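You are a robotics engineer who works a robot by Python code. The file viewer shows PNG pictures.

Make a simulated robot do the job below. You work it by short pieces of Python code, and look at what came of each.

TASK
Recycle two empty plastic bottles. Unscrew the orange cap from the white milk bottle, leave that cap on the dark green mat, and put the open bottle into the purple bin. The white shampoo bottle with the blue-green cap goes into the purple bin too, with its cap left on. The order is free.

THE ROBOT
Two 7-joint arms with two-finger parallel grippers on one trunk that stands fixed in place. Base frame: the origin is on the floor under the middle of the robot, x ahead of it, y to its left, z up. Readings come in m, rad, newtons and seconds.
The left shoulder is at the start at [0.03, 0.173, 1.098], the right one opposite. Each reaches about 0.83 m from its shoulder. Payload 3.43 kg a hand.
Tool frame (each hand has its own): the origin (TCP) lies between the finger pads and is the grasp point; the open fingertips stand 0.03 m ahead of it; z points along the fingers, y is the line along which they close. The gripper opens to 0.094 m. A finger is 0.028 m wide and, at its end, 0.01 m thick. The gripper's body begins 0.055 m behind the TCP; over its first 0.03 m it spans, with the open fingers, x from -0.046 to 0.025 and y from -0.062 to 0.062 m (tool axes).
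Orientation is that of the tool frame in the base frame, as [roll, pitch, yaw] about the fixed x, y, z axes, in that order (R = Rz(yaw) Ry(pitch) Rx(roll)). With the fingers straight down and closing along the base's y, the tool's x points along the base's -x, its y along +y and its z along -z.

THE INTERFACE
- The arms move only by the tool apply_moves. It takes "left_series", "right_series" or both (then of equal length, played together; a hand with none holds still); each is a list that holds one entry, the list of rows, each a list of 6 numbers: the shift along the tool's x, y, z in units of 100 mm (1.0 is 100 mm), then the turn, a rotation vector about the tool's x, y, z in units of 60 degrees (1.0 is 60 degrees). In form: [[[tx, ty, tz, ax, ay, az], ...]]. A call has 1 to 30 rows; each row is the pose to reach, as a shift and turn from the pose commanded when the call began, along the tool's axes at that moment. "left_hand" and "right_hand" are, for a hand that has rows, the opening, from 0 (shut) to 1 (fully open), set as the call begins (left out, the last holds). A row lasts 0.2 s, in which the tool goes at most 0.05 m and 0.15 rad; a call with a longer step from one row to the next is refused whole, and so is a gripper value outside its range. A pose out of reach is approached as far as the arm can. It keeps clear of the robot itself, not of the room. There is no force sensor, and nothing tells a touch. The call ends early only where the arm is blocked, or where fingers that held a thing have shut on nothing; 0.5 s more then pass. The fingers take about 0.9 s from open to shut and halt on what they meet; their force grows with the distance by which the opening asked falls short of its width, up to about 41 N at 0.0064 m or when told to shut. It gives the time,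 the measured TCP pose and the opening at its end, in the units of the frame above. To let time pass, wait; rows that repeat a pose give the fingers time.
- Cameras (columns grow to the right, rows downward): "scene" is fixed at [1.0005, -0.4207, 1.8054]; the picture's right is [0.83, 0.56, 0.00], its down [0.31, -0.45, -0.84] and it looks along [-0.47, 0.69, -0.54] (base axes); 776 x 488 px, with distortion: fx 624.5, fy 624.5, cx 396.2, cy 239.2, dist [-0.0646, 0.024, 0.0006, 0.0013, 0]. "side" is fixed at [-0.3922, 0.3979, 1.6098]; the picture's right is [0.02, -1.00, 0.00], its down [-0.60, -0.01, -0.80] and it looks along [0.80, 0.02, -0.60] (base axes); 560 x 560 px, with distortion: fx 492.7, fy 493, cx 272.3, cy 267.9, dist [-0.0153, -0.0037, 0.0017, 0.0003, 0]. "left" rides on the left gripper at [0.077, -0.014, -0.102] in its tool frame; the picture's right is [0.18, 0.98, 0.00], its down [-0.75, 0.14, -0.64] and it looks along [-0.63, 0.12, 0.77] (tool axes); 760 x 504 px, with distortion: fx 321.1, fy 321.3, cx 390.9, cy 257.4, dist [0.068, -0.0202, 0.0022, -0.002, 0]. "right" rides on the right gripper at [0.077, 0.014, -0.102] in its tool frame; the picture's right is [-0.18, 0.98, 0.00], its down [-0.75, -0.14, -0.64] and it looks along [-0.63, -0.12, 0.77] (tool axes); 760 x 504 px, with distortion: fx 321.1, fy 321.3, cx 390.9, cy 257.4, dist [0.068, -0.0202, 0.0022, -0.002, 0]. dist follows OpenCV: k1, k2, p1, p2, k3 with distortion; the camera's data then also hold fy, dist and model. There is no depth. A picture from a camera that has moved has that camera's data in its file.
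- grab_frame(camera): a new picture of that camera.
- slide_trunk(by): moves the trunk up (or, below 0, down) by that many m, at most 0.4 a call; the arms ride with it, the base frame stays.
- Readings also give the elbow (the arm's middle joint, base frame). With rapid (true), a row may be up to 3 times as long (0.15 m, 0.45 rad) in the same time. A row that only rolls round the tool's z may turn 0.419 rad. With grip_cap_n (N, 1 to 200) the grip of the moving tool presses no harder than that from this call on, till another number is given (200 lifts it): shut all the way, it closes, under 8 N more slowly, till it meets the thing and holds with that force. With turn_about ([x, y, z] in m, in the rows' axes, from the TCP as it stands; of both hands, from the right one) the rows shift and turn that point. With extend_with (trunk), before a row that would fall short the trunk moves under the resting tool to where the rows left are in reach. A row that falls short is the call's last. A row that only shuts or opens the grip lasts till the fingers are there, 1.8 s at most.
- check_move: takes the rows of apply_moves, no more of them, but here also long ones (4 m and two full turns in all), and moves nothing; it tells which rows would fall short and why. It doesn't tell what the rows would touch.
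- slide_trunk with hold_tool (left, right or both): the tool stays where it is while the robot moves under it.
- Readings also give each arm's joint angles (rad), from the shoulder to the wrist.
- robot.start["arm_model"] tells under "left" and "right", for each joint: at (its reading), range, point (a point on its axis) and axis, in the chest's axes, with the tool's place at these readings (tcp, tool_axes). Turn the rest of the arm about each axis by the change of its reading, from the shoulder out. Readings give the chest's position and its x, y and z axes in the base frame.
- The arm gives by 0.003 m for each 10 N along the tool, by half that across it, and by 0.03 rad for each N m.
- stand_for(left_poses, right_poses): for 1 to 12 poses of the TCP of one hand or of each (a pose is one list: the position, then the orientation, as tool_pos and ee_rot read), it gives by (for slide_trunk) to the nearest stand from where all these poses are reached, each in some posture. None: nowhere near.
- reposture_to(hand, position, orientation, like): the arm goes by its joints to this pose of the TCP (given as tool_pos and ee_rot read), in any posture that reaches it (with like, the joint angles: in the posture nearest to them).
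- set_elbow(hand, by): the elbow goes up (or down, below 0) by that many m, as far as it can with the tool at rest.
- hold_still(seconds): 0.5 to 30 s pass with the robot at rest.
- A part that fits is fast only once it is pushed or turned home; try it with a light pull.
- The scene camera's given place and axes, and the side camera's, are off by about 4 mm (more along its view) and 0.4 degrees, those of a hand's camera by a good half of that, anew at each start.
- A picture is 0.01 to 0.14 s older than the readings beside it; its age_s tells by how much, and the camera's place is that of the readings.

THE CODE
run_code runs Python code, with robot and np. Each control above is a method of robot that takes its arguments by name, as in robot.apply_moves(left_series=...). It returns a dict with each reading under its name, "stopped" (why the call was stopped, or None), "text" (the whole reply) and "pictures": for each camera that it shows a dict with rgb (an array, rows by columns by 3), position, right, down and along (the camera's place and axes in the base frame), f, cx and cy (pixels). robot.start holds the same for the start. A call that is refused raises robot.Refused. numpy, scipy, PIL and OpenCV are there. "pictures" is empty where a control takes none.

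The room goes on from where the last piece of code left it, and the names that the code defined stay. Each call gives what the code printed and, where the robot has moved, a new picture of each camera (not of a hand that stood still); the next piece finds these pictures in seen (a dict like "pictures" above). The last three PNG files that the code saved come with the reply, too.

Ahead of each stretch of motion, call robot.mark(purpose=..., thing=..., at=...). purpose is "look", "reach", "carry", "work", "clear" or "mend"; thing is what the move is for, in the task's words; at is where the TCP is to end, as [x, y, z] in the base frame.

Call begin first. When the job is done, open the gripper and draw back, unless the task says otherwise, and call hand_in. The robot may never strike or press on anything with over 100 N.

Request:
begin()

```text
The code runs in /workdir/runs/start0.
time: 0.0
left_tool_pos: [0.2972, 0.3615, 1.2553]
left_ee_rot: [-3.141, 0.0, 3.141]
left_grip_width: 0.0938
left_joint angles: [0.209, -0.159, 0.014, 1.578, -0.342, 1.646, -0.236]
left_elbow: [0.0144, 0.2808, 1.4029]
right_tool_pos: [0.428, 0.0305, 1.2737]
right_ee_rot: [-3.14, 0.001, -3.141]
right_grip_width: 0.0939
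right_joint angles: [-0.787, 0.628, -0.218, 0.913, -0.164, 1.81, 0.572]
right_elbow: [0.1904, -0.1178, 1.3746]
trunk travel left (down, up): [-0.215, 0.195]
chest position: [-0.0008, 0.0005, 1.0971]
chest axes: [[1.0, 0.0002, 0.0], [-0.0002, 1.0, 0.0], [0.0, 0.0, 1.0]]
at 0 s; pictures: scene, right, left, side
```

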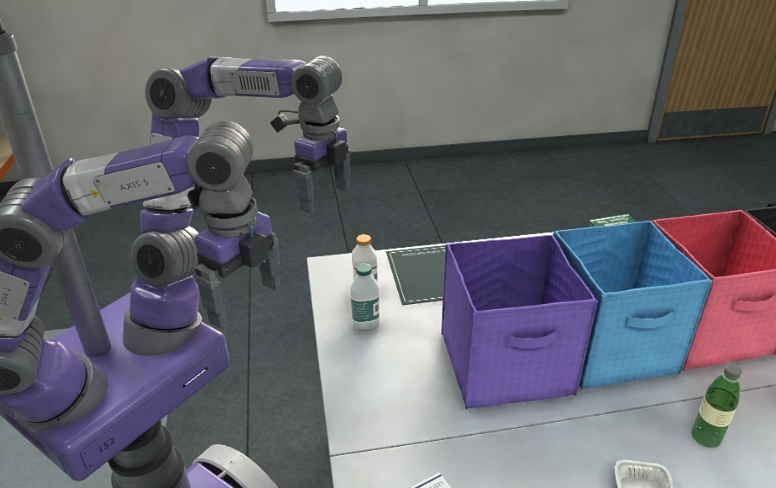

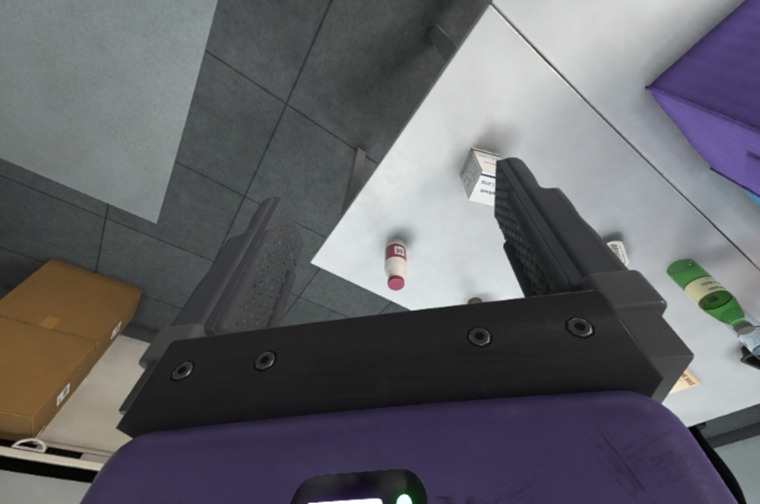

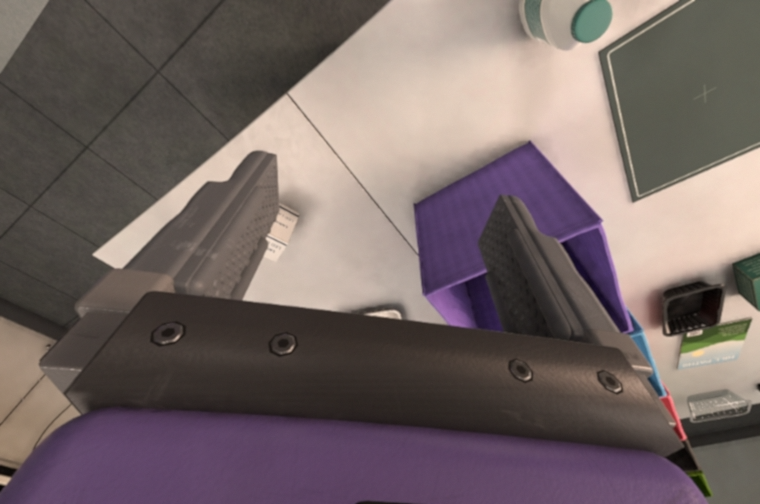

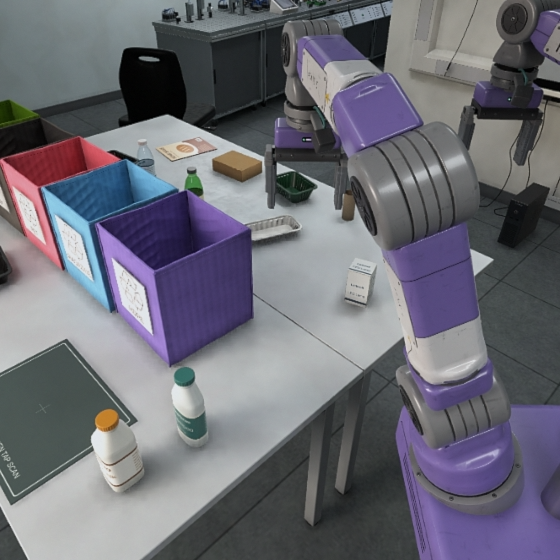

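```python
import cv2, json
from PIL import Image
S=robot.start
print(S.keys())
print(S['text'])
for k,v in S['pictures'].items():
    print(k,{a:(b if a!='rgb' else b.shape) for a,b in v.items()})
print(S['arm_model'])
def crop(p,box,sc,name):
    im=Image.fromarray(np.asarray(p['rgb']).astype(np.uint8)).crop(box)
    im=im.resize((int(im.width*sc),int(im.height*sc)),Image.BICUBIC); im.save(name)
P=S['pictures']
crop(P['scene'],(320,215,480,345),7,'a.png')
crop(P['side'],(70,350,230,510),6,'b.png')
```

```text
dict_keys(['stopped', 'text', 'time', 'left_tool_pos', 'left_ee_rot', 'left_grip_width', 'left_joint angles', 'left_elbow', 'right_tool_pos', 'right_ee_rot', 'right_grip_width', 'right_joint angles', 'right_elbow', 'trunk travel left (down, up)', 'chest position', 'chest axes', 'pictures', 'arm_model'])
time: 0.0
left_tool_pos: [0.2972, 0.3615, 1.2553]
left_ee_rot: [-3.141, 0.0, 3.141]
left_grip_width: 0.0938
left_joint angles: [0.209, -0.159, 0.014, 1.578, -0.342, 1.646, -0.236]
left_elbow: [0.0144, 0.2808, 1.4029]
right_tool_pos: [0.428, 0.0305, 1.2737]
right_ee_rot: [-3.14, 0.001, -3.141]
right_grip_width: 0.0939
right_joint angles: [-0.787, 0.628, -0.218, 0.913, -0.164, 1.81, 0.572]
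right_elbow: [0.1904, -0.1178, 1.3746]
trunk travel left (down, up): [-0.215, 0.195]
chest position: [-0.0008, 0.0005, 1.0971]
chest axes: [[1.0, 0.0002, 0.0], [-0.0002, 1.0, 0.0], [0.0, 0.0, 1.0]]
scene {'position': array([ 1.0005, -0.4207,  1.8054]), 'right': array([0.8251, 0.5649, 0.    ]), 'down': array([ 0.3076, -0.4493, -0.8388]), 'along': array([-0.4738,  0.6921, -0.5445]), 'f': 624.5, 'cx': 396.2, 'cy': 239.2, 'fy': 624.5, 'dist': array([-0.0646,  0.024 ,  0.0006,  0.0013,  0.    ]), 'model': 'radial', 'age_s': 0.035, 'rgb': (488, 776, 3)}
right {'position': array([0.3509, 0.0454, 1.3776]), 'right': array([1.835e-01, 9.830e-01, 9.000e-04]), 'down': array([ 0.7532, -0.1412,  0.6426]), 'along': array([ 0.6317, -0.1172, -0.7662]), 'f': 321.1, 'cx': 390.9, 'cy': 257.4, 'fy': 321.3, 'dist': array([ 0.068 , -0.0202,  0.0022, -0.002 ,  0.    ]), 'model': 'radial', 'age_s': 0.034, 'rgb': (504, 760, 3)}
left {'position': array([0.2215, 0.3467, 1.3566]), 'right': array([-0.1831,  0.9831,  0.001 ]), 'down': array([0.7537, 0.1398, 0.6422]), 'along': array([ 0.6312,  0.1184, -0.7665]), 'f': 321.1, 'cx': 390.9, 'cy': 257.4, 'fy': 321.3, 'dist': array([ 0.068 , -0.0202,  0.0022, -0.002 ,  0.    ]), 'model': 'radial', 'age_s': 0.035, 'rgb': (504, 760, 3)}
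side {'position': array([-0.3922,  0.3979,  1.6098]), 'right': array([ 0.0203, -0.9998,  0.    ]), 'down': array([-0.5957, -0.0121, -0.8031]), 'along': array([ 0.803 ,  0.0163, -0.5958]), 'f': 492.7, 'cx': 272.3, 'cy': 267.9, 'fy': 493.0, 'dist': array([-0.0153, -0.0037,  0.0017,  0.0003,  0.    ]), 'model': 'radial', 'age_s': 0.032, 'rgb': (560, 560, 3)}
{'left': {'at': [0.21014, -0.15813, 0.01396, 1.5783, -0.34191, 1.64567, -0.23492], 'range': [[-2.25147, 2.25147], [-1.46608, 2.05949], [-2.56563, 2.56563], [0.03491, 2.56563], [-2.86234, 2.86234], [-2.00713, 2.00713], [-3.00197, 3.00197]], 'point': [[0.03, 0.1192, -0.1485], [0.03, 0.1734, 0.0], [0.0151, 0.2032, 0.0908], [0.0148, 0.281, 0.3056], [0.1019, 0.3141, 0.3461], [0.2981, 0.3611, 0.3612], [0.2981, 0.3611, 0.2912]], 'axis': [[0.0, 0.3429, 0.9394], [-0.2086, 0.9187, -0.3354], [0.1539, -0.3078, -0.9389], [-0.1952, 0.9221, -0.3343], [-0.9698, -0.2324, -0.0749], [-0.233, 0.9725, 0.0], [0.0, 0.0, 1.0]], 'slides': [False, False, False, False, False, False, False], 'tcp': [0.2981, 0.3611, 0.1562], 'tool_axes': [[-1.0, -0.0002, 0.0], [-0.0002, 1.0, 0.0], [0.0, 0.0, -1.0]]}, 'right': {'at': [-0.78679, 0.62745, -0.21886, 0.91263, -0.16424, 1.80973, 0.57299], 'range': [[-2.25147, 2.25147], [-1.46608, 2.05949], [-2.56563, 2.56563], [0.03491, 2.56563], [-2.86234, 2.86234], [-2.00713, 2.00713], [-3.00197, 3.00197]], 'point': [[0.03, -0.1192, -0.1485], [0.03, -0.1734, 0.0], [0.0701, -0.1625, 0.0873], [0.1889, -0.1165, 0.277], [0.2629, -0.0758, 0.3335], [0.4281, 0.0308, 0.3814], [0.4281, 0.0308, 0.3114]], 'axis': [[0.0, 0.3429, -0.9394], [-0.7081, 0.6633, 0.2421], [0.4146, 0.113, 0.903], [-0.5671, 0.8081, 0.1593], [0.8166, 0.5265, 0.2366], [-0.542, 0.8404, 0.0005], [-0.0003, 0.0004, -1.0]], 'slides': [False, False, False, False,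 False, False, False], 'tcp': [0.4281, 0.0309, 0.1764], 'tool_axes': [[-1.0, 0.0002, 0.0003], [0.0002, 1.0, 0.0004], [-0.0003, 0.0004, -1.0]]}}
at 0 s; pictures: a.png, b.png
```

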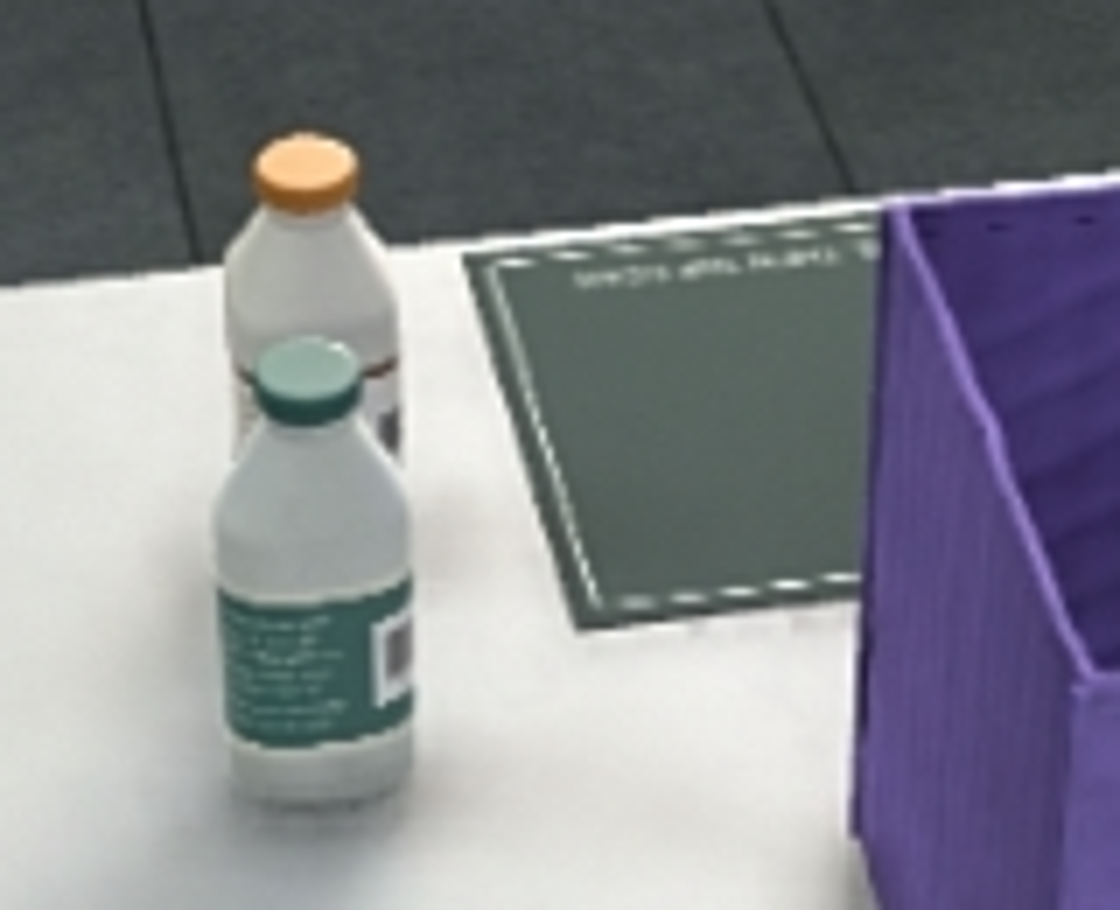

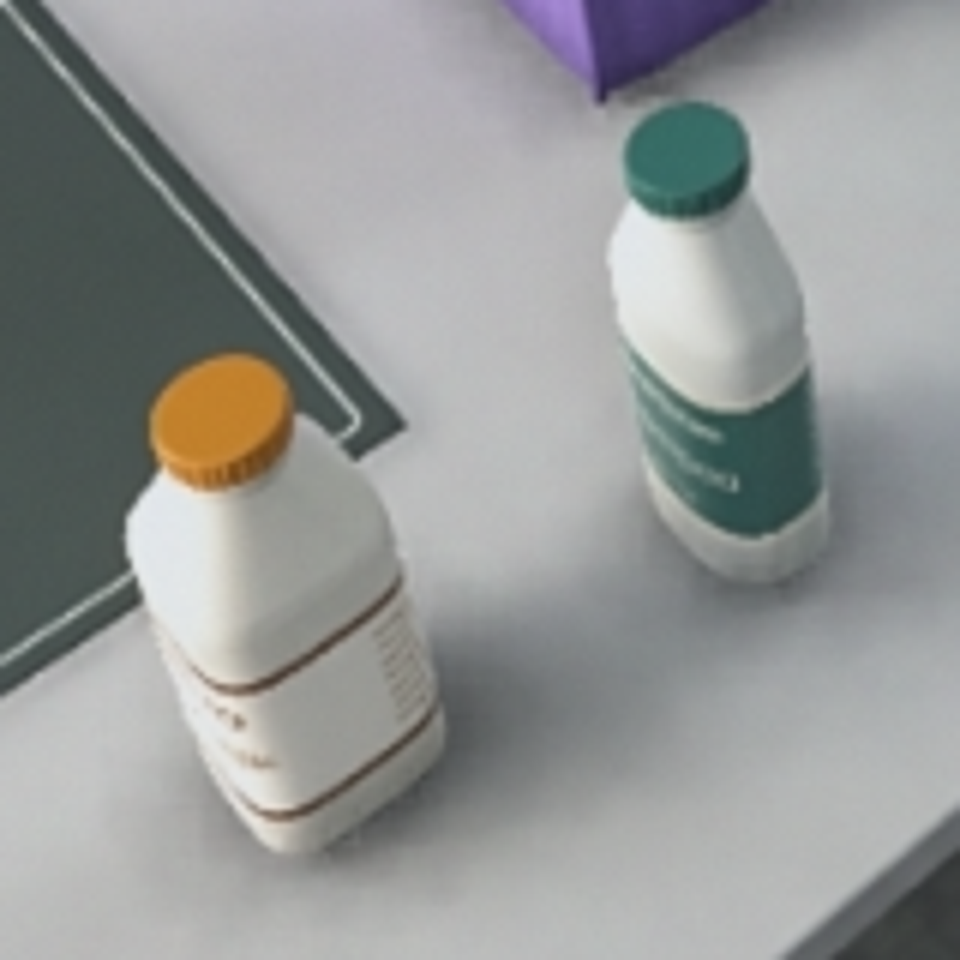

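```python
from scipy.spatial.transform import Rotation as Rot
from scipy.optimize import least_squares
np.set_printoptions(precision=4,suppress=True,linewidth=160)
def KD(p): return np.array([[p['f'],0,p['cx']],[0,p.get('fy',p['f']),p['cy']],[0,0,1.]]),np.array(p['dist'],float)
def Rc(p): return np.array([p['right'],p['down'],p['along']],float)
def ray(p,uv):
    K,D=KD(p); x=cv2.undistortPointsIter(np.array([[uv]],float),K,D,None,None,(3,100,1e-10))[0,0]
    d=Rc(p).T@np.array([x[0],x[1],1]); return np.array(p['position'],float),d/np.linalg.norm(d)
def proj(p,X):
    X=np.atleast_2d(np.array(X,float)); K,D=KD(p); Xc=(X-np.array(p['position']))@Rc(p).T
    return cv2.projectPoints(Xc,np.zeros(3),np.zeros(3),K,D)[0][:,0]
def tri(*obs):
    A=np.zeros((3,3));b=np.zeros(3);rs=[ray(p,uv) for p,uv in obs]
    for o,d in rs:
        M=np.eye(3)-np.outer(d,d);A+=M;b+=M@o
    X=np.linalg.solve(A,b)
    return X,[round(float(np.linalg.norm(np.cross(X-o,d))),4) for o,d in rs]
def onz(p,uv,z):
    o,d=ray(p,uv); return o+d*(z-o[2])/d[2]
sc,sd,lf,rt=P['scene'],P['side'],P['left'],P['right']
A=lambda u,v:(320+u/7-.5,215+v/7-.5)
B=lambda u,v:(70+u/6-.5,350+v/6-.5)
print('milk cap',tri((sc,A(305,163)),(sd,B(221,408))))
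print('sh cap',tri((sc,A(307,368)),(sd,B(687,150)),(lf,(594,18))))
print('sh cap',tri((sc,A(307,368)),(sd,B(687,150))))
print('mat corner',tri((sc,A(578,631)),(sd,B(408,427)),(lf,(599,51))))
print('mat corner',tri((sc,A(578,631)),(sd,B(408,427))))
print('bin corner bot',tri((sc,A(856,838)),(sd,B(601,102)),(lf,(531,141))))
crop(sc,(420,210,640,430),5,'a.png')
crop(sd,(80,170,280,380),5,'b.png')
crop(lf,(400,0,760,340),3,'c.png')
```

```text
milk cap (array([0.1303, 0.6946, 0.8947]), [0.0016, 0.0016])
sh cap (array([0.2179, 0.5742, 0.9055]), [0.0031, 0.0028, 0.0047])
sh cap (array([0.2214, 0.5741, 0.905 ]), [0.0007, 0.0007])
mat corner (array([0.2514, 0.7005, 0.7178]), [0.0027, 0.0027, 0.0041])
mat corner (array([0.2542, 0.6996, 0.7173]), [0.0011, 0.0011])
bin corner bot (array([0.4056, 0.6597, 0.7175]), [0.0032, 0.0029, 0.0033])
at 0 s; pictures: a.png, b.png, c.png
```

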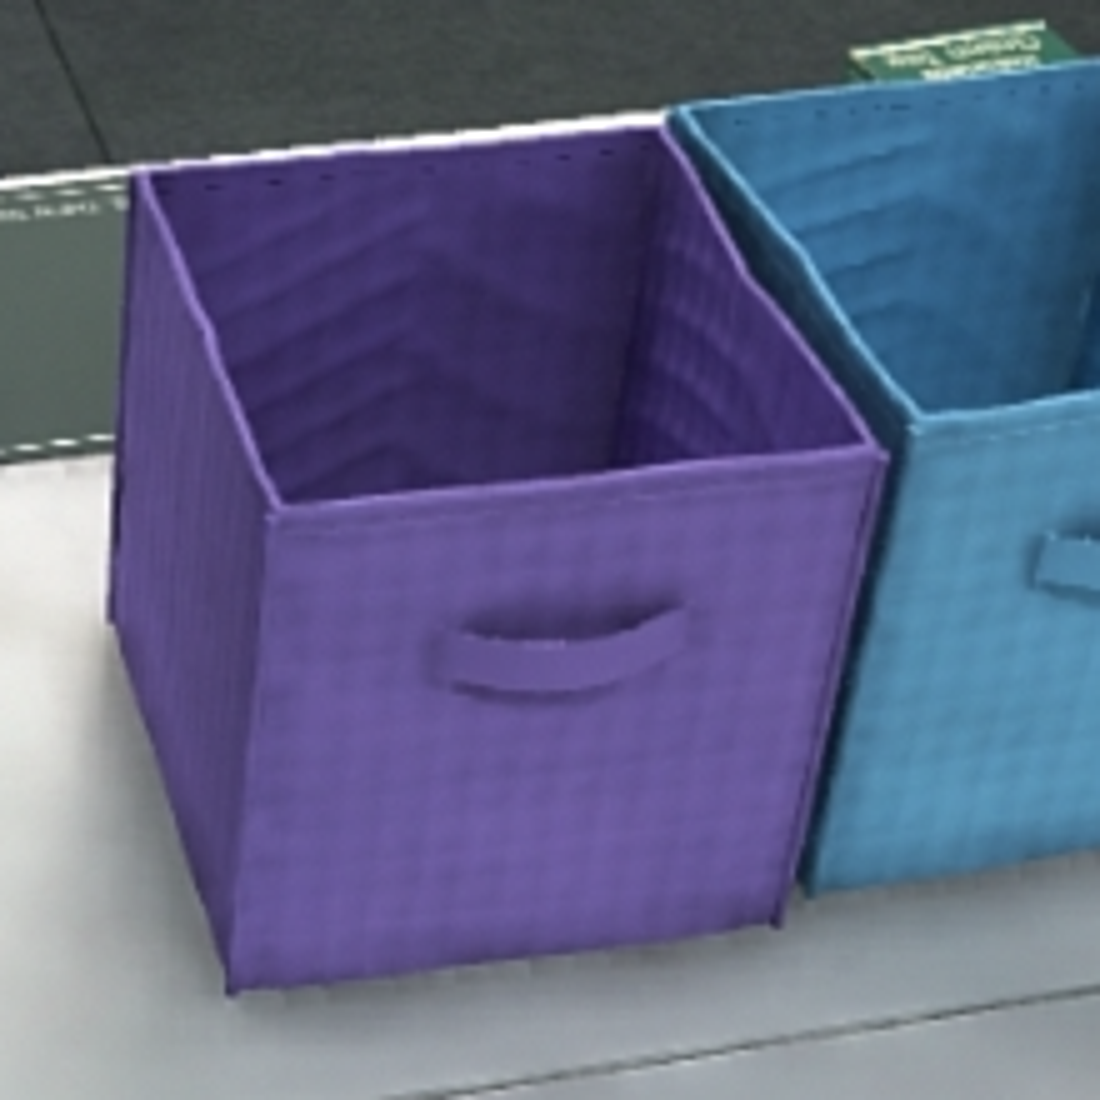

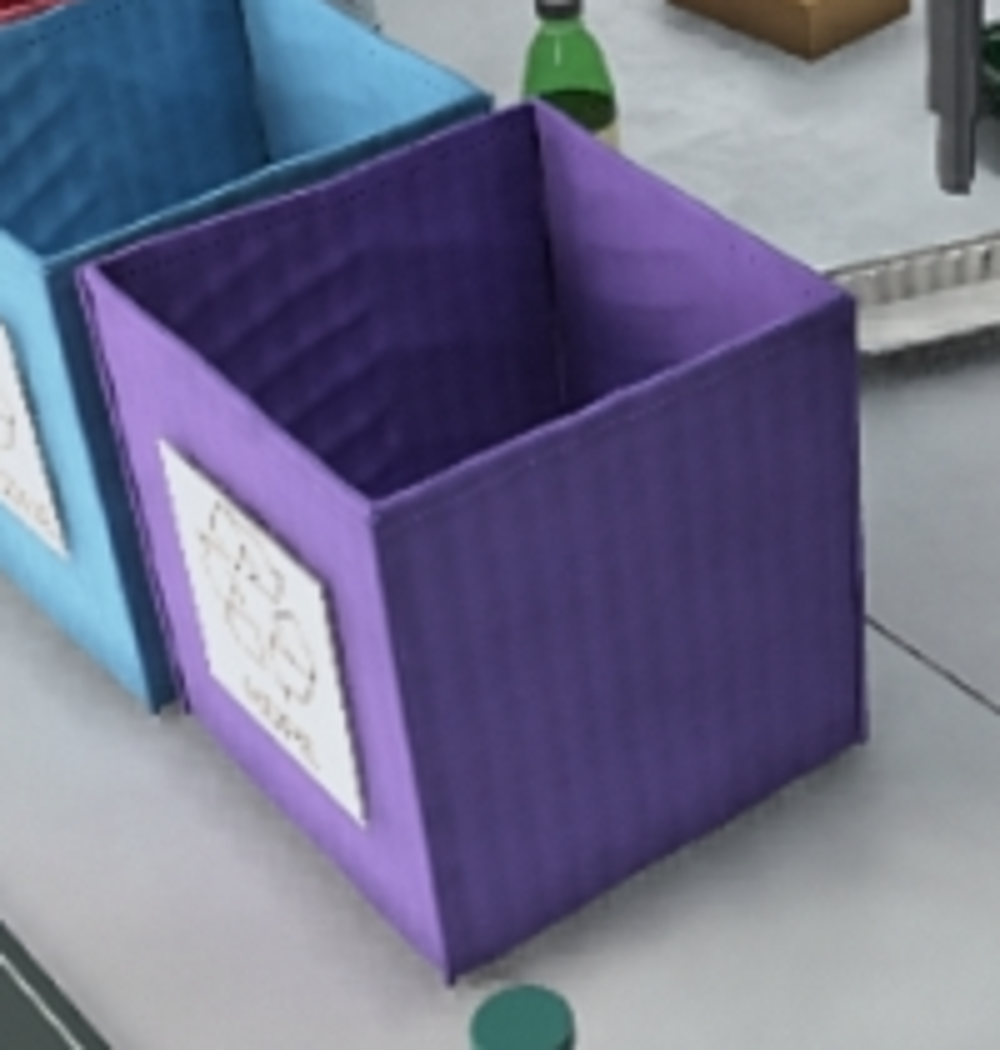

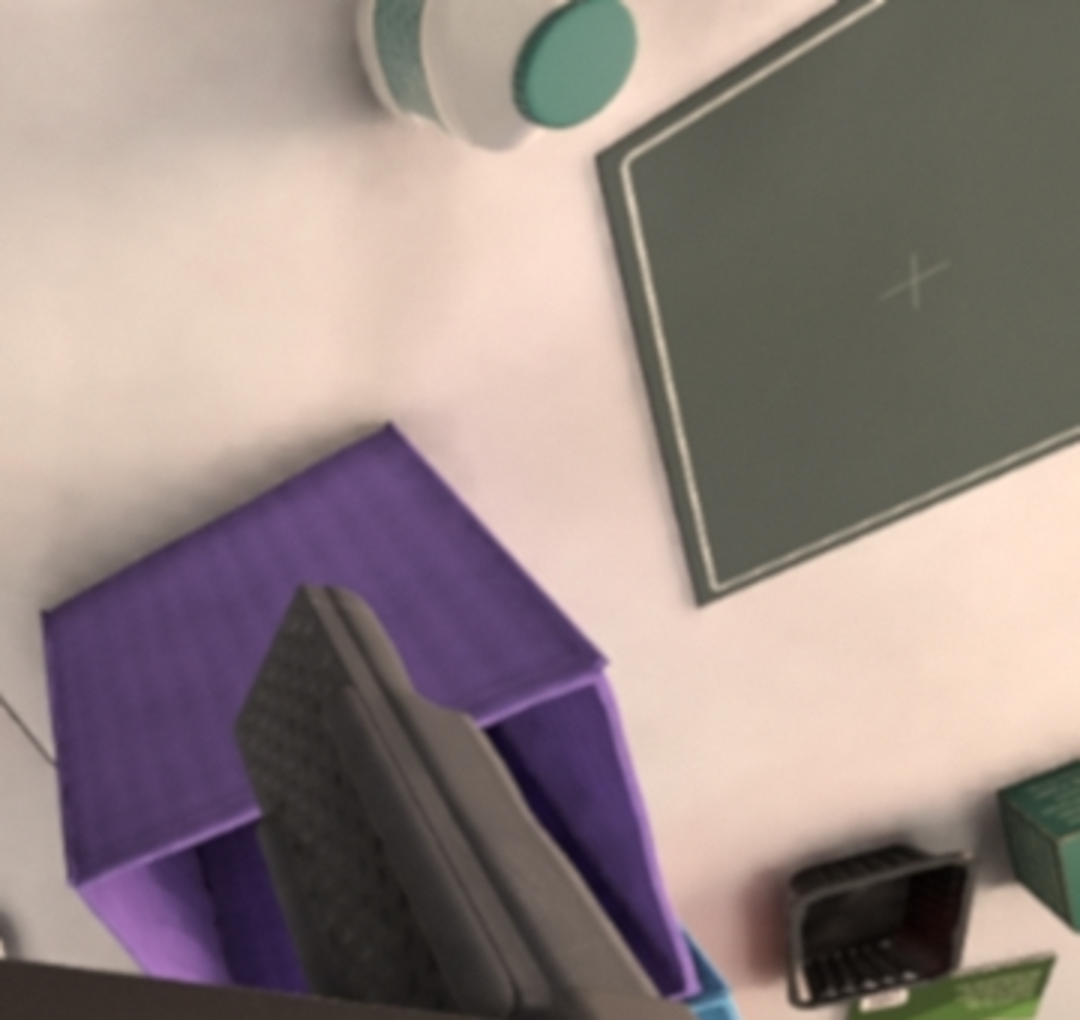

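```python
A2=lambda u,v:(420+u/5-.5,210+v/5-.5)
B2=lambda u,v:(80+u/5-.5,170+v/5-.5)
C2=lambda u,v:(400+u/3-.5,v/3-.5)
binc=[]
for a,b in [((138,172),(373,512)),((667,118),(82,267)),((886,455),(534,100)),((272,514),(853,298))]:
    X,e=tri((sc,A2(*a)),(sd,B2(*b)));print(X,e);binc.append(X)
binc=np.array(binc);print('bin centre',binc.mean(0))
print(tri((sc,A2(230,993)),(sd,B2(866,743)),(lf,C2(42,612))))
zt=0.718
print('mat',onz(lf,C2(914,281),zt),onz(sd,(42,408),zt),onz(lf,C2(699,605),zt),onz(sd,(67,339),zt),onz(sd,(11,504),zt),onz(sc,A(462,254),zt))
print('table',onz(sc,(307,258),zt),onz(sc,(330,456),zt),onz(sd,(363,371),zt),onz(sd,(143,559),zt),onz(sd,(493,260),zt))
# milk bottle: bottom corners
for uv in [(285,853),(443,755),(205,760)]: print(onz(sd,B(*uv),zt+0.003))
for uv in [(150,425),(292,392),(235,353),(205,464)]: print('cap',onz(sd,B(*uv),0.895))
for uv in [(253,165),(358,162)]: print('cap',onz(sc,A(*uv),0.895))
for uv in [(625,155),(749,145)]: print('shcap',onz(sd,B(*uv),0.905))
```

```text
[0.4092 0.6559 1.0001] [0.0015, 0.0015]
[0.5973 0.8358 1.0022] [0.0001, 0.0001]
[0.773  0.6486 0.9991] [0.0014, 0.0014]
[0.5806 0.4693 0.9995] [0.0001, 0.0001]
bin centre [0.59   0.6524 1.0002]
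(array([0.581 , 0.4684, 0.7198]), [0.0005, 0.0017, 0.0022])
mat [0.2743 0.9194 0.718 ] [0.2824 0.9195 0.718 ] [0.4897 0.9408 0.718 ] [0.4957 0.9398 0.718 ] [0.0663 0.8924 0.718 ] [0.0642 0.8881 0.718 ]
table [-0.1114  0.72    0.718 ] [0.4107 0.1949 0.718 ] [0.4044 0.199  0.718 ] [-0.0224  0.625   0.718 ] [ 0.8659 -0.2644  0.718 ]
[0.0937 0.7004 0.721 ]
[0.1278 0.6583 0.721 ]
[0.1242 0.7348 0.721 ]
cap [0.1251 0.7148 0.895 ]
cap [0.1373 0.677  0.895 ]
cap [0.1506 0.6975 0.895 ]
cap [0.1124 0.6951 0.895 ]
cap [0.1153 0.6795 0.895 ]
cap [0.1473 0.704  0.895 ]
shcap [0.2196 0.5936 0.905 ]
shcap [0.2244 0.5557 0.905 ]
at 0 s; pictures: none, as the robot has not moved
```

```python
from scipy.interpolate import PchipInterpolator
AM=S['arm_model']; chest=np.array([0,0,1.098])
def fk(h,q,full=False):
    m=AM[h];T=np.eye(4);pts=[]
    for i in range(7):
        a=np.array(m['axis'][i]);a/=np.linalg.norm(a);p=np.array(m['point'][i])
        pts.append(T[:3,:3]@p+T[:3,3]+chest)
        R=Rot.from_rotvec(a*(q[i]-m['at'][i])).as_matrix();G=np.eye(4);G[:3,:3]=R;G[:3,3]=p-R@p;T=T@G
    pos=T[:3,:3]@np.array(m['tcp'])+T[:3,3]+chest;R=T[:3,:3]@np.array(m['tool_axes']).T
    return (pos,R,np.array(pts)) if full else (pos,R)
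def ik(h,p,R,q0):
    rg=np.array(AM[h]['range']);q0=np.clip(q0,rg[:,0]+1e-3,rg[:,1]-1e-3)
    def f(q):
        a,b=fk(h,q);return np.r_[(a-p)*10,Rot.from_matrix(b@R.T).as_rotvec()*3,(q-q0)*0.02]
    r=least_squares(f,q0,bounds=(rg[:,0],rg[:,1]));return r.x,np.linalg.norm(r.fun[:3])/10
R0=np.diag([-1.,1,-1])
def ori(az,tilt,spin=0):  # spin: CCW seen from above about the tool axis
    return Rot.from_euler('ZYZ',[az,-tilt,spin],degrees=True).as_matrix()@R0
def rpy(R): return Rot.from_matrix(R).as_euler('xyz')
def Rof(e): return Rot.from_euler('xyz',e).as_matrix()
cmd={'left':(np.array([0.2979,0.3612,1.2545]),R0.copy()),'right':(np.array([0.428,0.0308,1.2744]),R0.copy())}
def path(wps,n=None,vs=0.04,vr=0.135,ease=0.2):
    """wps: rows of [x,y,z,az,tilt,spin], first is the present pose"""
    W=np.array(wps,float)
    d=[max(np.linalg.norm(W[i+1,:3]-W[i,:3])/vs,np.radians(np.linalg.norm(W[i+1,3:]-W[i,3:]))/vr,1e-3) for i in range(len(W)-1)]
    t=np.r_[0,np.cumsum(d)];f=PchipInterpolator(t,W);tt=np.linspace(0,t[-1],400);F=f(tt)
    Rs=Rot.from_matrix([ori(*x[3:]) for x in F])
    c=np.maximum(np.linalg.norm(np.diff(F[:,:3],axis=0),axis=1)/vs,(Rs[1:]*Rs[:-1].inv()).magnitude()/vr)+1e-9
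    s=np.r_[0,np.cumsum(c)]
    def prof(n):
        u=(np.arange(n)+.5)/n;v=np.minimum(1,np.minimum(u,1-u)/ease*0.8+0.2);return v/v.sum()
    if n is None:
        n=2
        while prof(n).max()*s[-1]>1:n+=1
    out=f(np.interp(np.cumsum(prof(n))*s[-1],s,tt));out[-1]=W[-1]
    return [(x[:3],ori(*x[3:])) for x in out]
def rows(h,poses):
    p0,Ra=cmd[h]
    return [[list(map(float,np.r_[Ra.T@(p-p0)*10,Rot.from_matrix(Ra.T@R).as_rotvec()/(np.pi/3)])) for p,R in poses]]
def check(**kw):
    print(robot.check_move(**{h+'_series':rows(h,v) for h,v in kw.items()})['text'])
log=[]
def go(left=None,right=None,**kw):
    global last
    a={h+'_series':rows(h,v) for h,v in (('left',left),('right',right)) if v}
    r=robot.apply_moves(**a,**kw);last=r;log.append(r)
    print(r['text'])
    for h,v in (('left',left),('right',right)):
        if v:
            cmd[h]=(np.array(v[-1][0]),v[-1][1].copy())
            print(h,'err',np.array(r[h+'_tool_pos'])-cmd[h][0],Rot.from_matrix(Rof(r[h+'_ee_rot'])@cmd[h][1].T).as_rotvec())
    return r
def sim(h,poses,q):
    q=np.array(q,float)
    for p,R in poses: q,e=ik(h,p,R,q)
    return q,e
sh=np.array([0.220,0.574,0.905])
Rg=ori(55,20); g=sh+[0,0,-0.006]-Rg[:,2]*0.023
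pre=g-Rg[:,2]*0.07
print(g,pre)
p1=path([[*cmd['left'][0],0,0,0],[*pre,55,20,0]])
print(len(p1),sim('left',p1,S['left_joint angles']))
check(left=p1)
shl=np.array([0.03,0.1734])
for r_ in (0.68,0.69,0.70):
  for tl in (20,25):
    az=38;Rb=ori(az,tl);c=np.r_[shl+r_*np.array([np.cos(np.radians(az)),np.sin(np.radians(az))]),0.95]-Rb[:,2]*0.023
    print(r_,tl,np.linalg.norm(c-0.205*Rb[:,2]-[0.03,0.1734,1.098]));check(left=[(pre,Rg),(c,Rb)])
```

```text
[0.2155 0.5676 0.9206] [0.2018 0.5479 0.9864]
11 (array([ 0.6047, -0.0045, -0.5114,  2.1708, -0.2626,  0.3236,  0.0274]), np.float64(1.9881986364433053e-06))
every row is in reach
0.68 20 0.60565371159267
every row is in reach
0.68 25 0.5865813067835647
every row is in reach
0.69 20 0.6155946771313183
every row is in reach
0.69 25 0.5965320529480178
every row is in reach
0.7 20 0.6255375245809375
every row is in reach
0.7 25 0.6064844193553856
every row is in reach
at 0 s; pictures: scene, side
```

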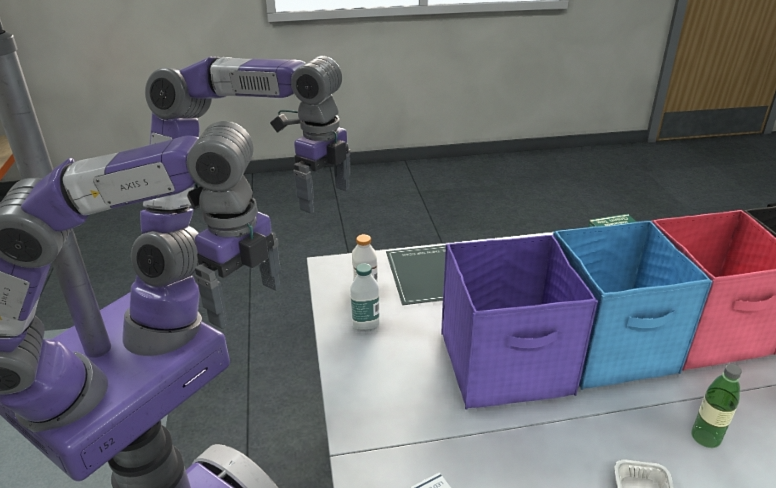

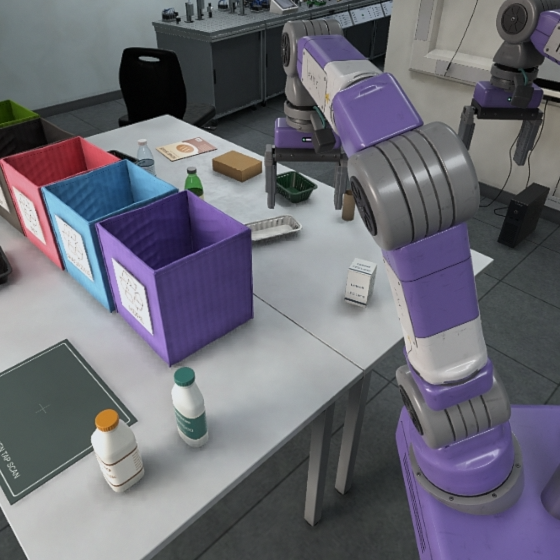

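```python
Rg=ori(55,22); g=sh+[0,0,-0.006]-Rg[:,2]*0.022
pre=g-Rg[:,2]*0.065
W={'left':[*cmd['left'][0],0,0,0],'right':[*cmd['right'][0],0,0,0]}
p1=path([W['left'],[*pre,55,22,0]])
robot.mark(purpose='reach',thing='white shampoo bottle',at=list(map(float,g)))
r=go(left=p1,left_hand=0.8);W['left']=[*pre,55,22,0]
```

```text
time: 2.7
left_tool_pos: [0.2015, 0.5478, 0.9792]
left_ee_rot: [-3.14, 0.382, -2.177]
left_grip_width: 0.075
left_joint angles: [0.597, 0.005, -0.532, 2.204, -0.26, 0.244, 0.026]
left_elbow: [0.0512, 0.3152, 1.3871]
right_tool_pos: [0.428, 0.0305, 1.2738]
right_ee_rot: [-3.14, 0.001, -3.141]
right_grip_width: 0.0939
right_joint angles: [-0.787, 0.628, -0.218, 0.913, -0.164, 1.81, 0.572]
right_elbow: [0.1904, -0.1178, 1.3746]
left joints allow a turn about the tool's z of: [2.967, -2.967]
trunk travel left (down, up): [-0.215, 0.195]
chest position: [-0.0008, 0.0005, 1.0971]
chest axes: [[1.0, 0.0, -0.0001], [0.0, 1.0, 0.0], [0.0001, 0.0, 1.0]]
left err [ 0.0002  0.0005 -0.0005] [-0.0025 -0.0001  0.0041]
at 3 s; pictures: scene, left, side
```

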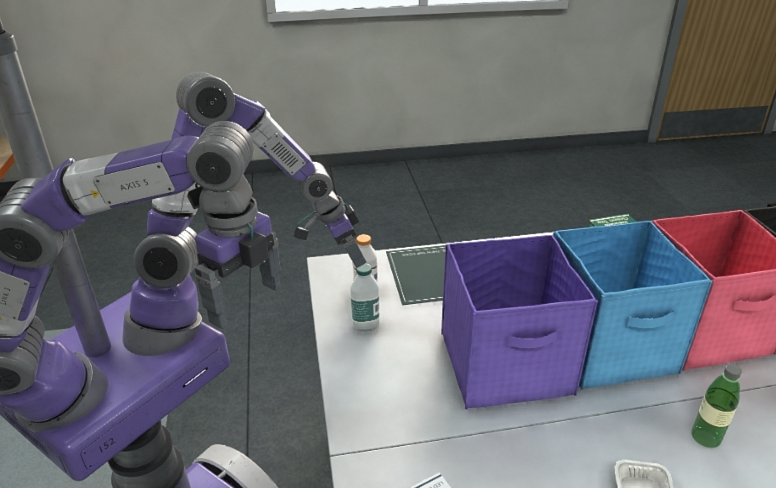

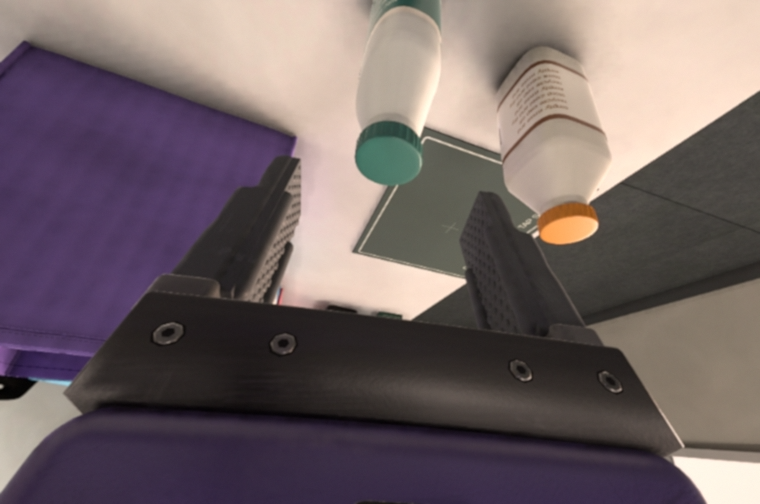

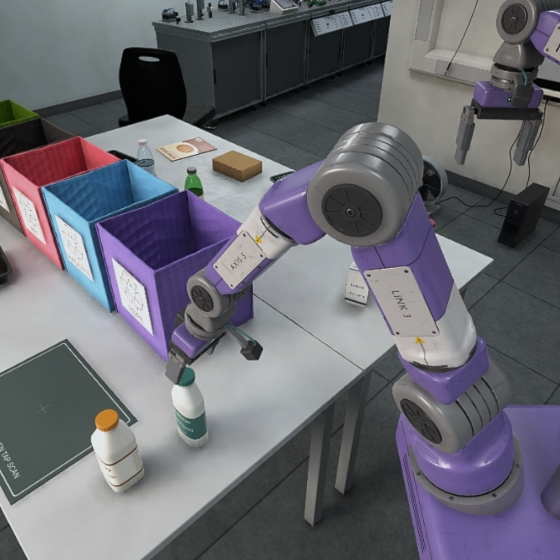

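```python
P1=dict(seen);l1=P1['left']
print({a:b for a,b in l1.items() if a!='rgb'})
crop(l1,(335,90,445,200),8,'a.png')
crop(l1,(480,30,630,260),5,'b.png')
crop(l1,(230,110,560,300),3.5,'c.png')
```

```text
{'position': array([0.1511, 0.4498, 1.0448]), 'right': array([-0.9042,  0.4212, -0.0697]), 'down': array([0.1462, 0.4587, 0.8765]), 'along': array([ 0.4011,  0.7824, -0.4763]), 'f': 321.1, 'cx': 390.9, 'cy': 257.4, 'fy': 321.3, 'dist': array([ 0.068 , -0.0202,  0.0022, -0.002 ,  0.    ]), 'model': 'radial', 'age_s': 0.045}
at 3 s; pictures: a.png, b.png, c.png
```

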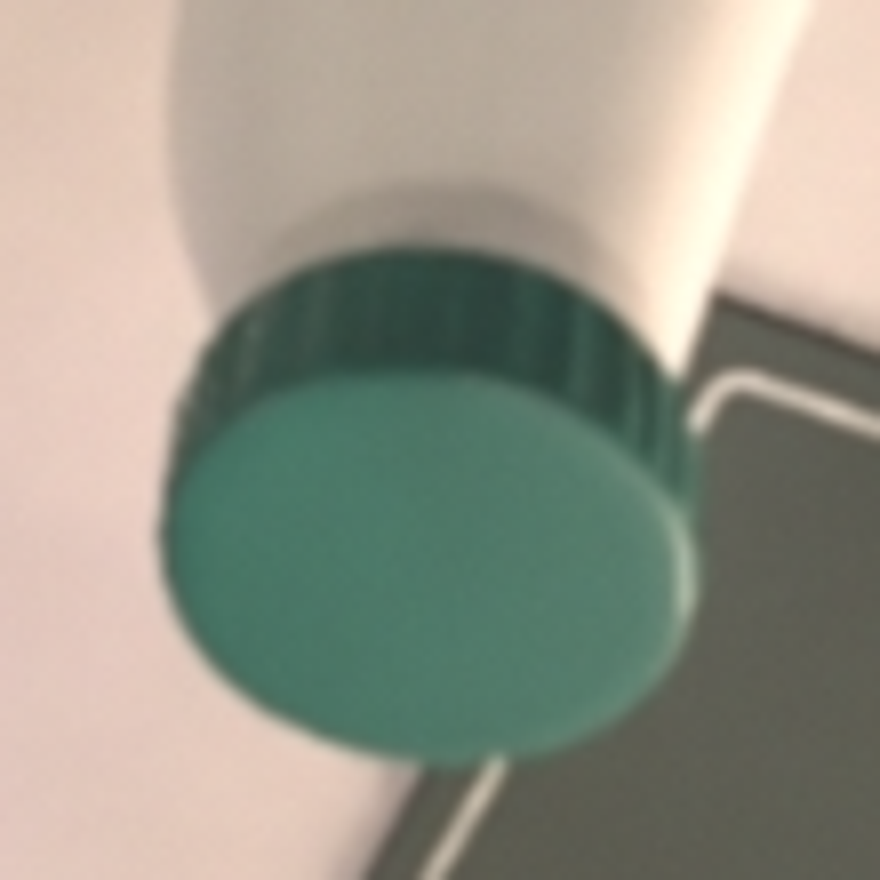

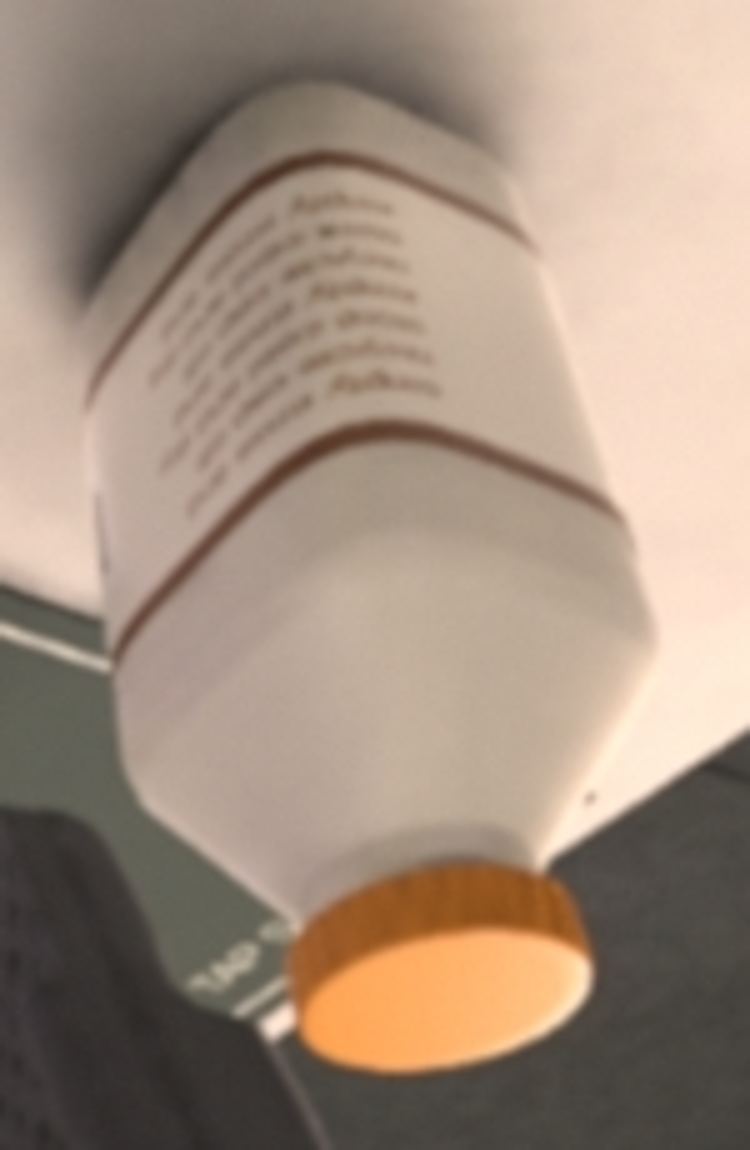

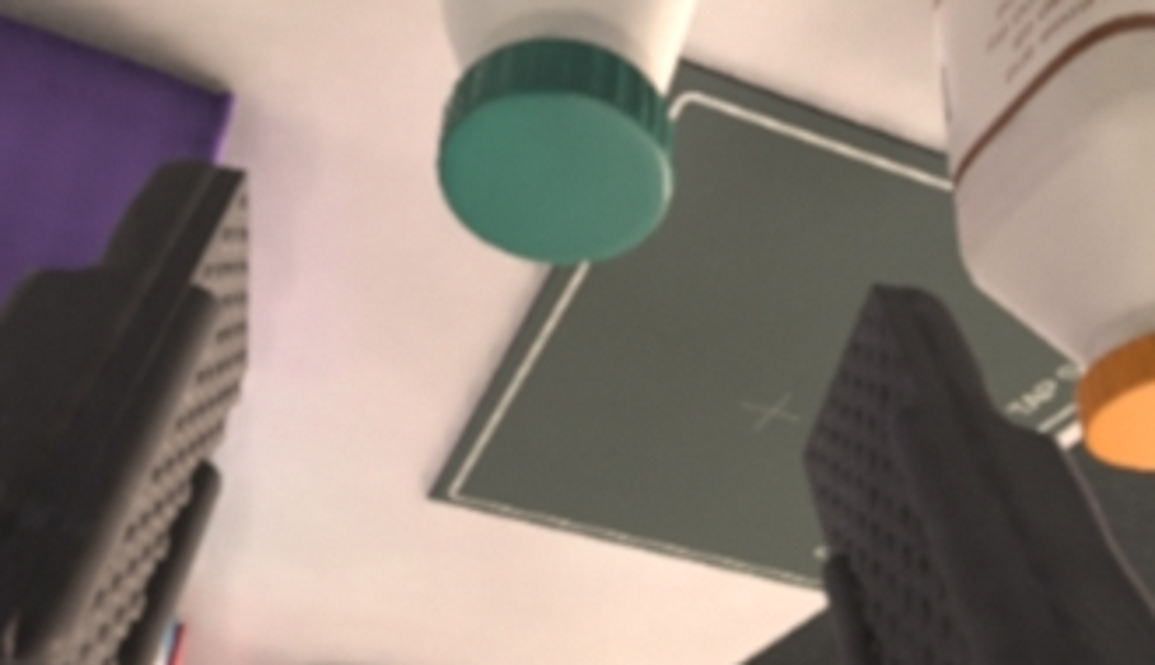

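```python
def M(box,s): return lambda u,v:(box[0]+u/s-.5,box[1]+v/s-.5)
La,Lb,Lc=M((335,90),8),M((480,30),5),M((230,110),3.5)
def adj(p,x):
    q=dict(p);R=Rc(p);q['position']=np.array(p['position'])+R.T@x[:3]
    Rn=Rot.from_rotvec(x[3:]).as_matrix()@R;q['right'],q['down'],q['along']=Rn;return q
obs={
'milk':[('scene',sc,A(305,163)),('side',sd,B(221,408)),('left',l1,Lb(445,1003))],
'sh':[('scene',sc,A(307,368)),('side',sd,B(687,150)),('left',lf,C2(580,62)),('left',l1,La(427,577))],
'm1':[('scene',sc,A(578,631)),('side',sd,B(408,427)),('left',lf,C2(594,157)),('left',l1,Lc(678,58))],
'mx':[('side',sd,(42,408.5)),('left',lf,C2(914,281)),('left',l1,Lc(770,411))],
'm2':[('side',sd,(66.5,339)),('left',lf,C2(699,605)),('left',l1,Lc(428,498))],
'b0':[('scene',sc,A(856,838)),('side',sd,B(601,102)),('left',lf,C2(390,423)),('left',l1,Lc(234,92))],
'b1':[('scene',sc,A2(230,993)),('side',sd,B2(866,743)),('left',lf,C2(42,612)),('left',l1,(24,40.5))],
't0':[('scene',sc,A2(138,172)),('side',sd,B2(373,512)),('left',lf,C2(604,672))],
't1':[('scene',sc,A2(667,118)),('side',sd,B2(82,267))],
't2':[('scene',sc,A2(886,455)),('side',sd,B2(534,100))],
't3':[('scene',sc,A2(272,514)),('side',sd,B2(853,298)),('left',lf,C2(72,886))],
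}
names=['scene','side','left','right']
def ba(obs,known=[]):
    ks=list(obs);X0=np.array([tri(*[(p,uv) for _,p,uv in obs[k]])[0] for k in ks])
    def f(x):
        C={n:x[6*i:6*i+6] for i,n in enumerate(names)};X=x[24:].reshape(-1,3);r=[]
        for n in names:
            s=1 if n in('scene','side') else .6
            r+=list(C[n]/(s*np.array([.003,.003,.005,.005,.005,.005])))
        for k,Xk in zip(ks,X):
            for n,p,uv in obs[k]: r+=list((proj(adj(p,C[n]),Xk)[0]-uv)/(0.6 if n in('scene','side') else 1.0))
        for n,p,uv,Xk,sg in known: r+=list((proj(adj(p,C[n]),Xk)[0]-uv)/sg)
        return np.array(r)
    r=least_squares(f,np.r_[np.zeros(24),X0.ravel()],x_scale=0.003)
    print('rms',np.sqrt(np.mean(r.fun[24:]**2)))
    return {n:r.x[6*i:6*i+6] for i,n in enumerate(names)},dict(zip(ks,r.x[24:].reshape(-1,3)))
C,X=ba(obs);print(C);print(X)
# where would nominal fingertips project
p,R=cmd['left']
for sx in(1,-1):
  for sy in(-1,1):
    uv=proj(adj(l1,C['left']),p+R@[sx*.014,sy*.0375,.03])[0];print(sx,sy,(uv+.5-[230,110])*3.5)
def capfit(p,top,bot,z):
    T=np.array([onz(p,uv,z) for uv in top]);r=least_squares(lambda x:np.linalg.norm(T[:,:2]-x[:2],axis=1)-x[2],[*T.mean(0)[:2],.02]);c=r.x
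    h=least_squares(lambda h:[np.linalg.norm(onz(p,uv,z-h[0])[:2]-c[:2])-c[2] for uv in bot],[.012]).x if bot else None
    return c,h,np.abs(r.fun).max()
la=adj(l1,C['left'])
print(capfit(la,[La(*u) for u in[(159,535),(450,768),(699,585),(410,366),(230,690),(620,712),(600,425),(240,412)]],[La(430,243),La(270,295),La(590,292)],X['sh'][2]))
print(capfit(la,[Lb(*u) for u in[(298,1025),(400,1074),(594,970),(480,926),(370,953),(520,1043)]],[Lb(460,861),Lb(350,893)],X['milk'][2]))
```

```text
rms 0.4284358208143358
{'scene': array([-0.0007, -0.0002, -0.0007, -0.0022,  0.0019, -0.0018]), 'side': array([ 0.0011, -0.0011, -0.0025, -0.0002, -0.0024,  0.0029]), 'left': array([0.0002, 0.0005, 0.0043, 0.0003, 0.0009, 0.0018]), 'right': array([-0., -0., -0., -0., -0., -0.])}
{'milk': array([0.1277, 0.6906, 0.8997]), 'sh': array([0.2189, 0.5698, 0.91  ]), 'm1': array([0.2506, 0.6954, 0.7232]), 'mx': array([0.2773, 0.9121, 0.722 ]), 'm2': array([0.49  , 0.9333, 0.723 ]), 'b0': array([0.4036, 0.6538, 0.7226]), 'b1': array([0.5778, 0.465 , 0.7252]), 't0': array([0.4063, 0.6529, 1.0044]), 't1': array([0.5942, 0.8318, 1.0055]), 't2': array([0.7697, 0.6448, 1.0024]), 't3': array([0.5781, 0.4658, 1.0038])}
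1 -1 [274.168  169.6578]
1 1 [880.9159 279.6639]
-1 -1 [269.8116 370.1877]
-1 1 [807.8921 455.847 ]
(array([0.2196, 0.5703, 0.0188]), array([0.0111]), np.float64(0.0003395522059486851))
(array([0.1285, 0.6906, 0.0193]), array([0.0115]), np.float64(0.0008563213624303914))
at 3 s; pictures: none, as the robot has not moved
```

```python
sh=np.array([0.2194,0.5703,0.9095]);milk=np.array([0.1282,0.6906,0.8995])
g=sh+[0,0,-0.0055]-Rg[:,2]*0.019
r=go(left=path([W['left'],[*g,55,22,0]],vs=0.022));W['left']=[*g,55,22,0]
l2=r['pictures'].get('left') or robot.grab_frame(camera='left')['pictures']['left']
crop(l2,(230,110,560,300),3.5,'a.png')
r=go(left=[cmd['left']],left_hand=0.0,grip_cap_n=20)
```

```text
time: 4.0
left_tool_pos: [0.2177, 0.5656, 0.9198]
left_ee_rot: [-3.142, 0.385, -2.18]
left_grip_width: 0.075
left_joint angles: [0.817, 0.215, -0.346, 2.145, 0.068, 0.098, -0.272]
left_elbow: [0.0921, 0.3556, 1.3597]
right_tool_pos: [0.4279, 0.0303, 1.2738]
right_ee_rot: [-3.14, 0.001, -3.141]
right_grip_width: 0.0939
right_joint angles: [-0.787, 0.628, -0.218, 0.913, -0.164, 1.81, 0.572]
right_elbow: [0.1904, -0.1178, 1.3746]
left joints allow a turn about the tool's z of: [3.84, -4.363]
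trunk travel left (down, up): [-0.215, 0.195]
chest position: [-0.0009, 0.0004, 1.0971]
chest axes: [[1.0, 0.0, 0.0001], [0.0, 1.0, 0.0001], [-0.0001, -0.0001, 1.0]]
left err [ 0.0024  0.0011 -0.0018] [ 0.0011 -0.0003  0.0018]
time: 6.3
left_tool_pos: [0.2176, 0.5657, 0.92]
left_ee_rot: [-3.141, 0.384, -2.181]
left_grip_width: 0.0381
left_joint angles: [0.815, 0.213, -0.346, 2.147, 0.068, 0.098, -0.272]
left_elbow: [0.0904, 0.3557, 1.3582]
right_tool_pos: [0.428, 0.0305, 1.2737]
right_ee_rot: [-3.14, 0.001, -3.141]
right_grip_width: 0.0939
right_joint angles: [-0.787, 0.628, -0.218, 0.913, -0.164, 1.81, 0.572]
right_elbow: [0.1904, -0.1178, 1.3746]
left joints allow a turn about the tool's z of: [3.84, -4.363]
trunk travel left (down, up): [-0.215, 0.195]
chest position: [-0.0008, 0.0005, 1.0971]
chest axes: [[1.0, 0.0, 0.0], [0.0, 1.0, 0.0], [0.0, 0.0, 1.0]]
left err [ 0.0023  0.0012 -0.0016] [-0.0003 -0.0005  0.0004]
at 6 s; pictures: scene, left, side, a.png
```

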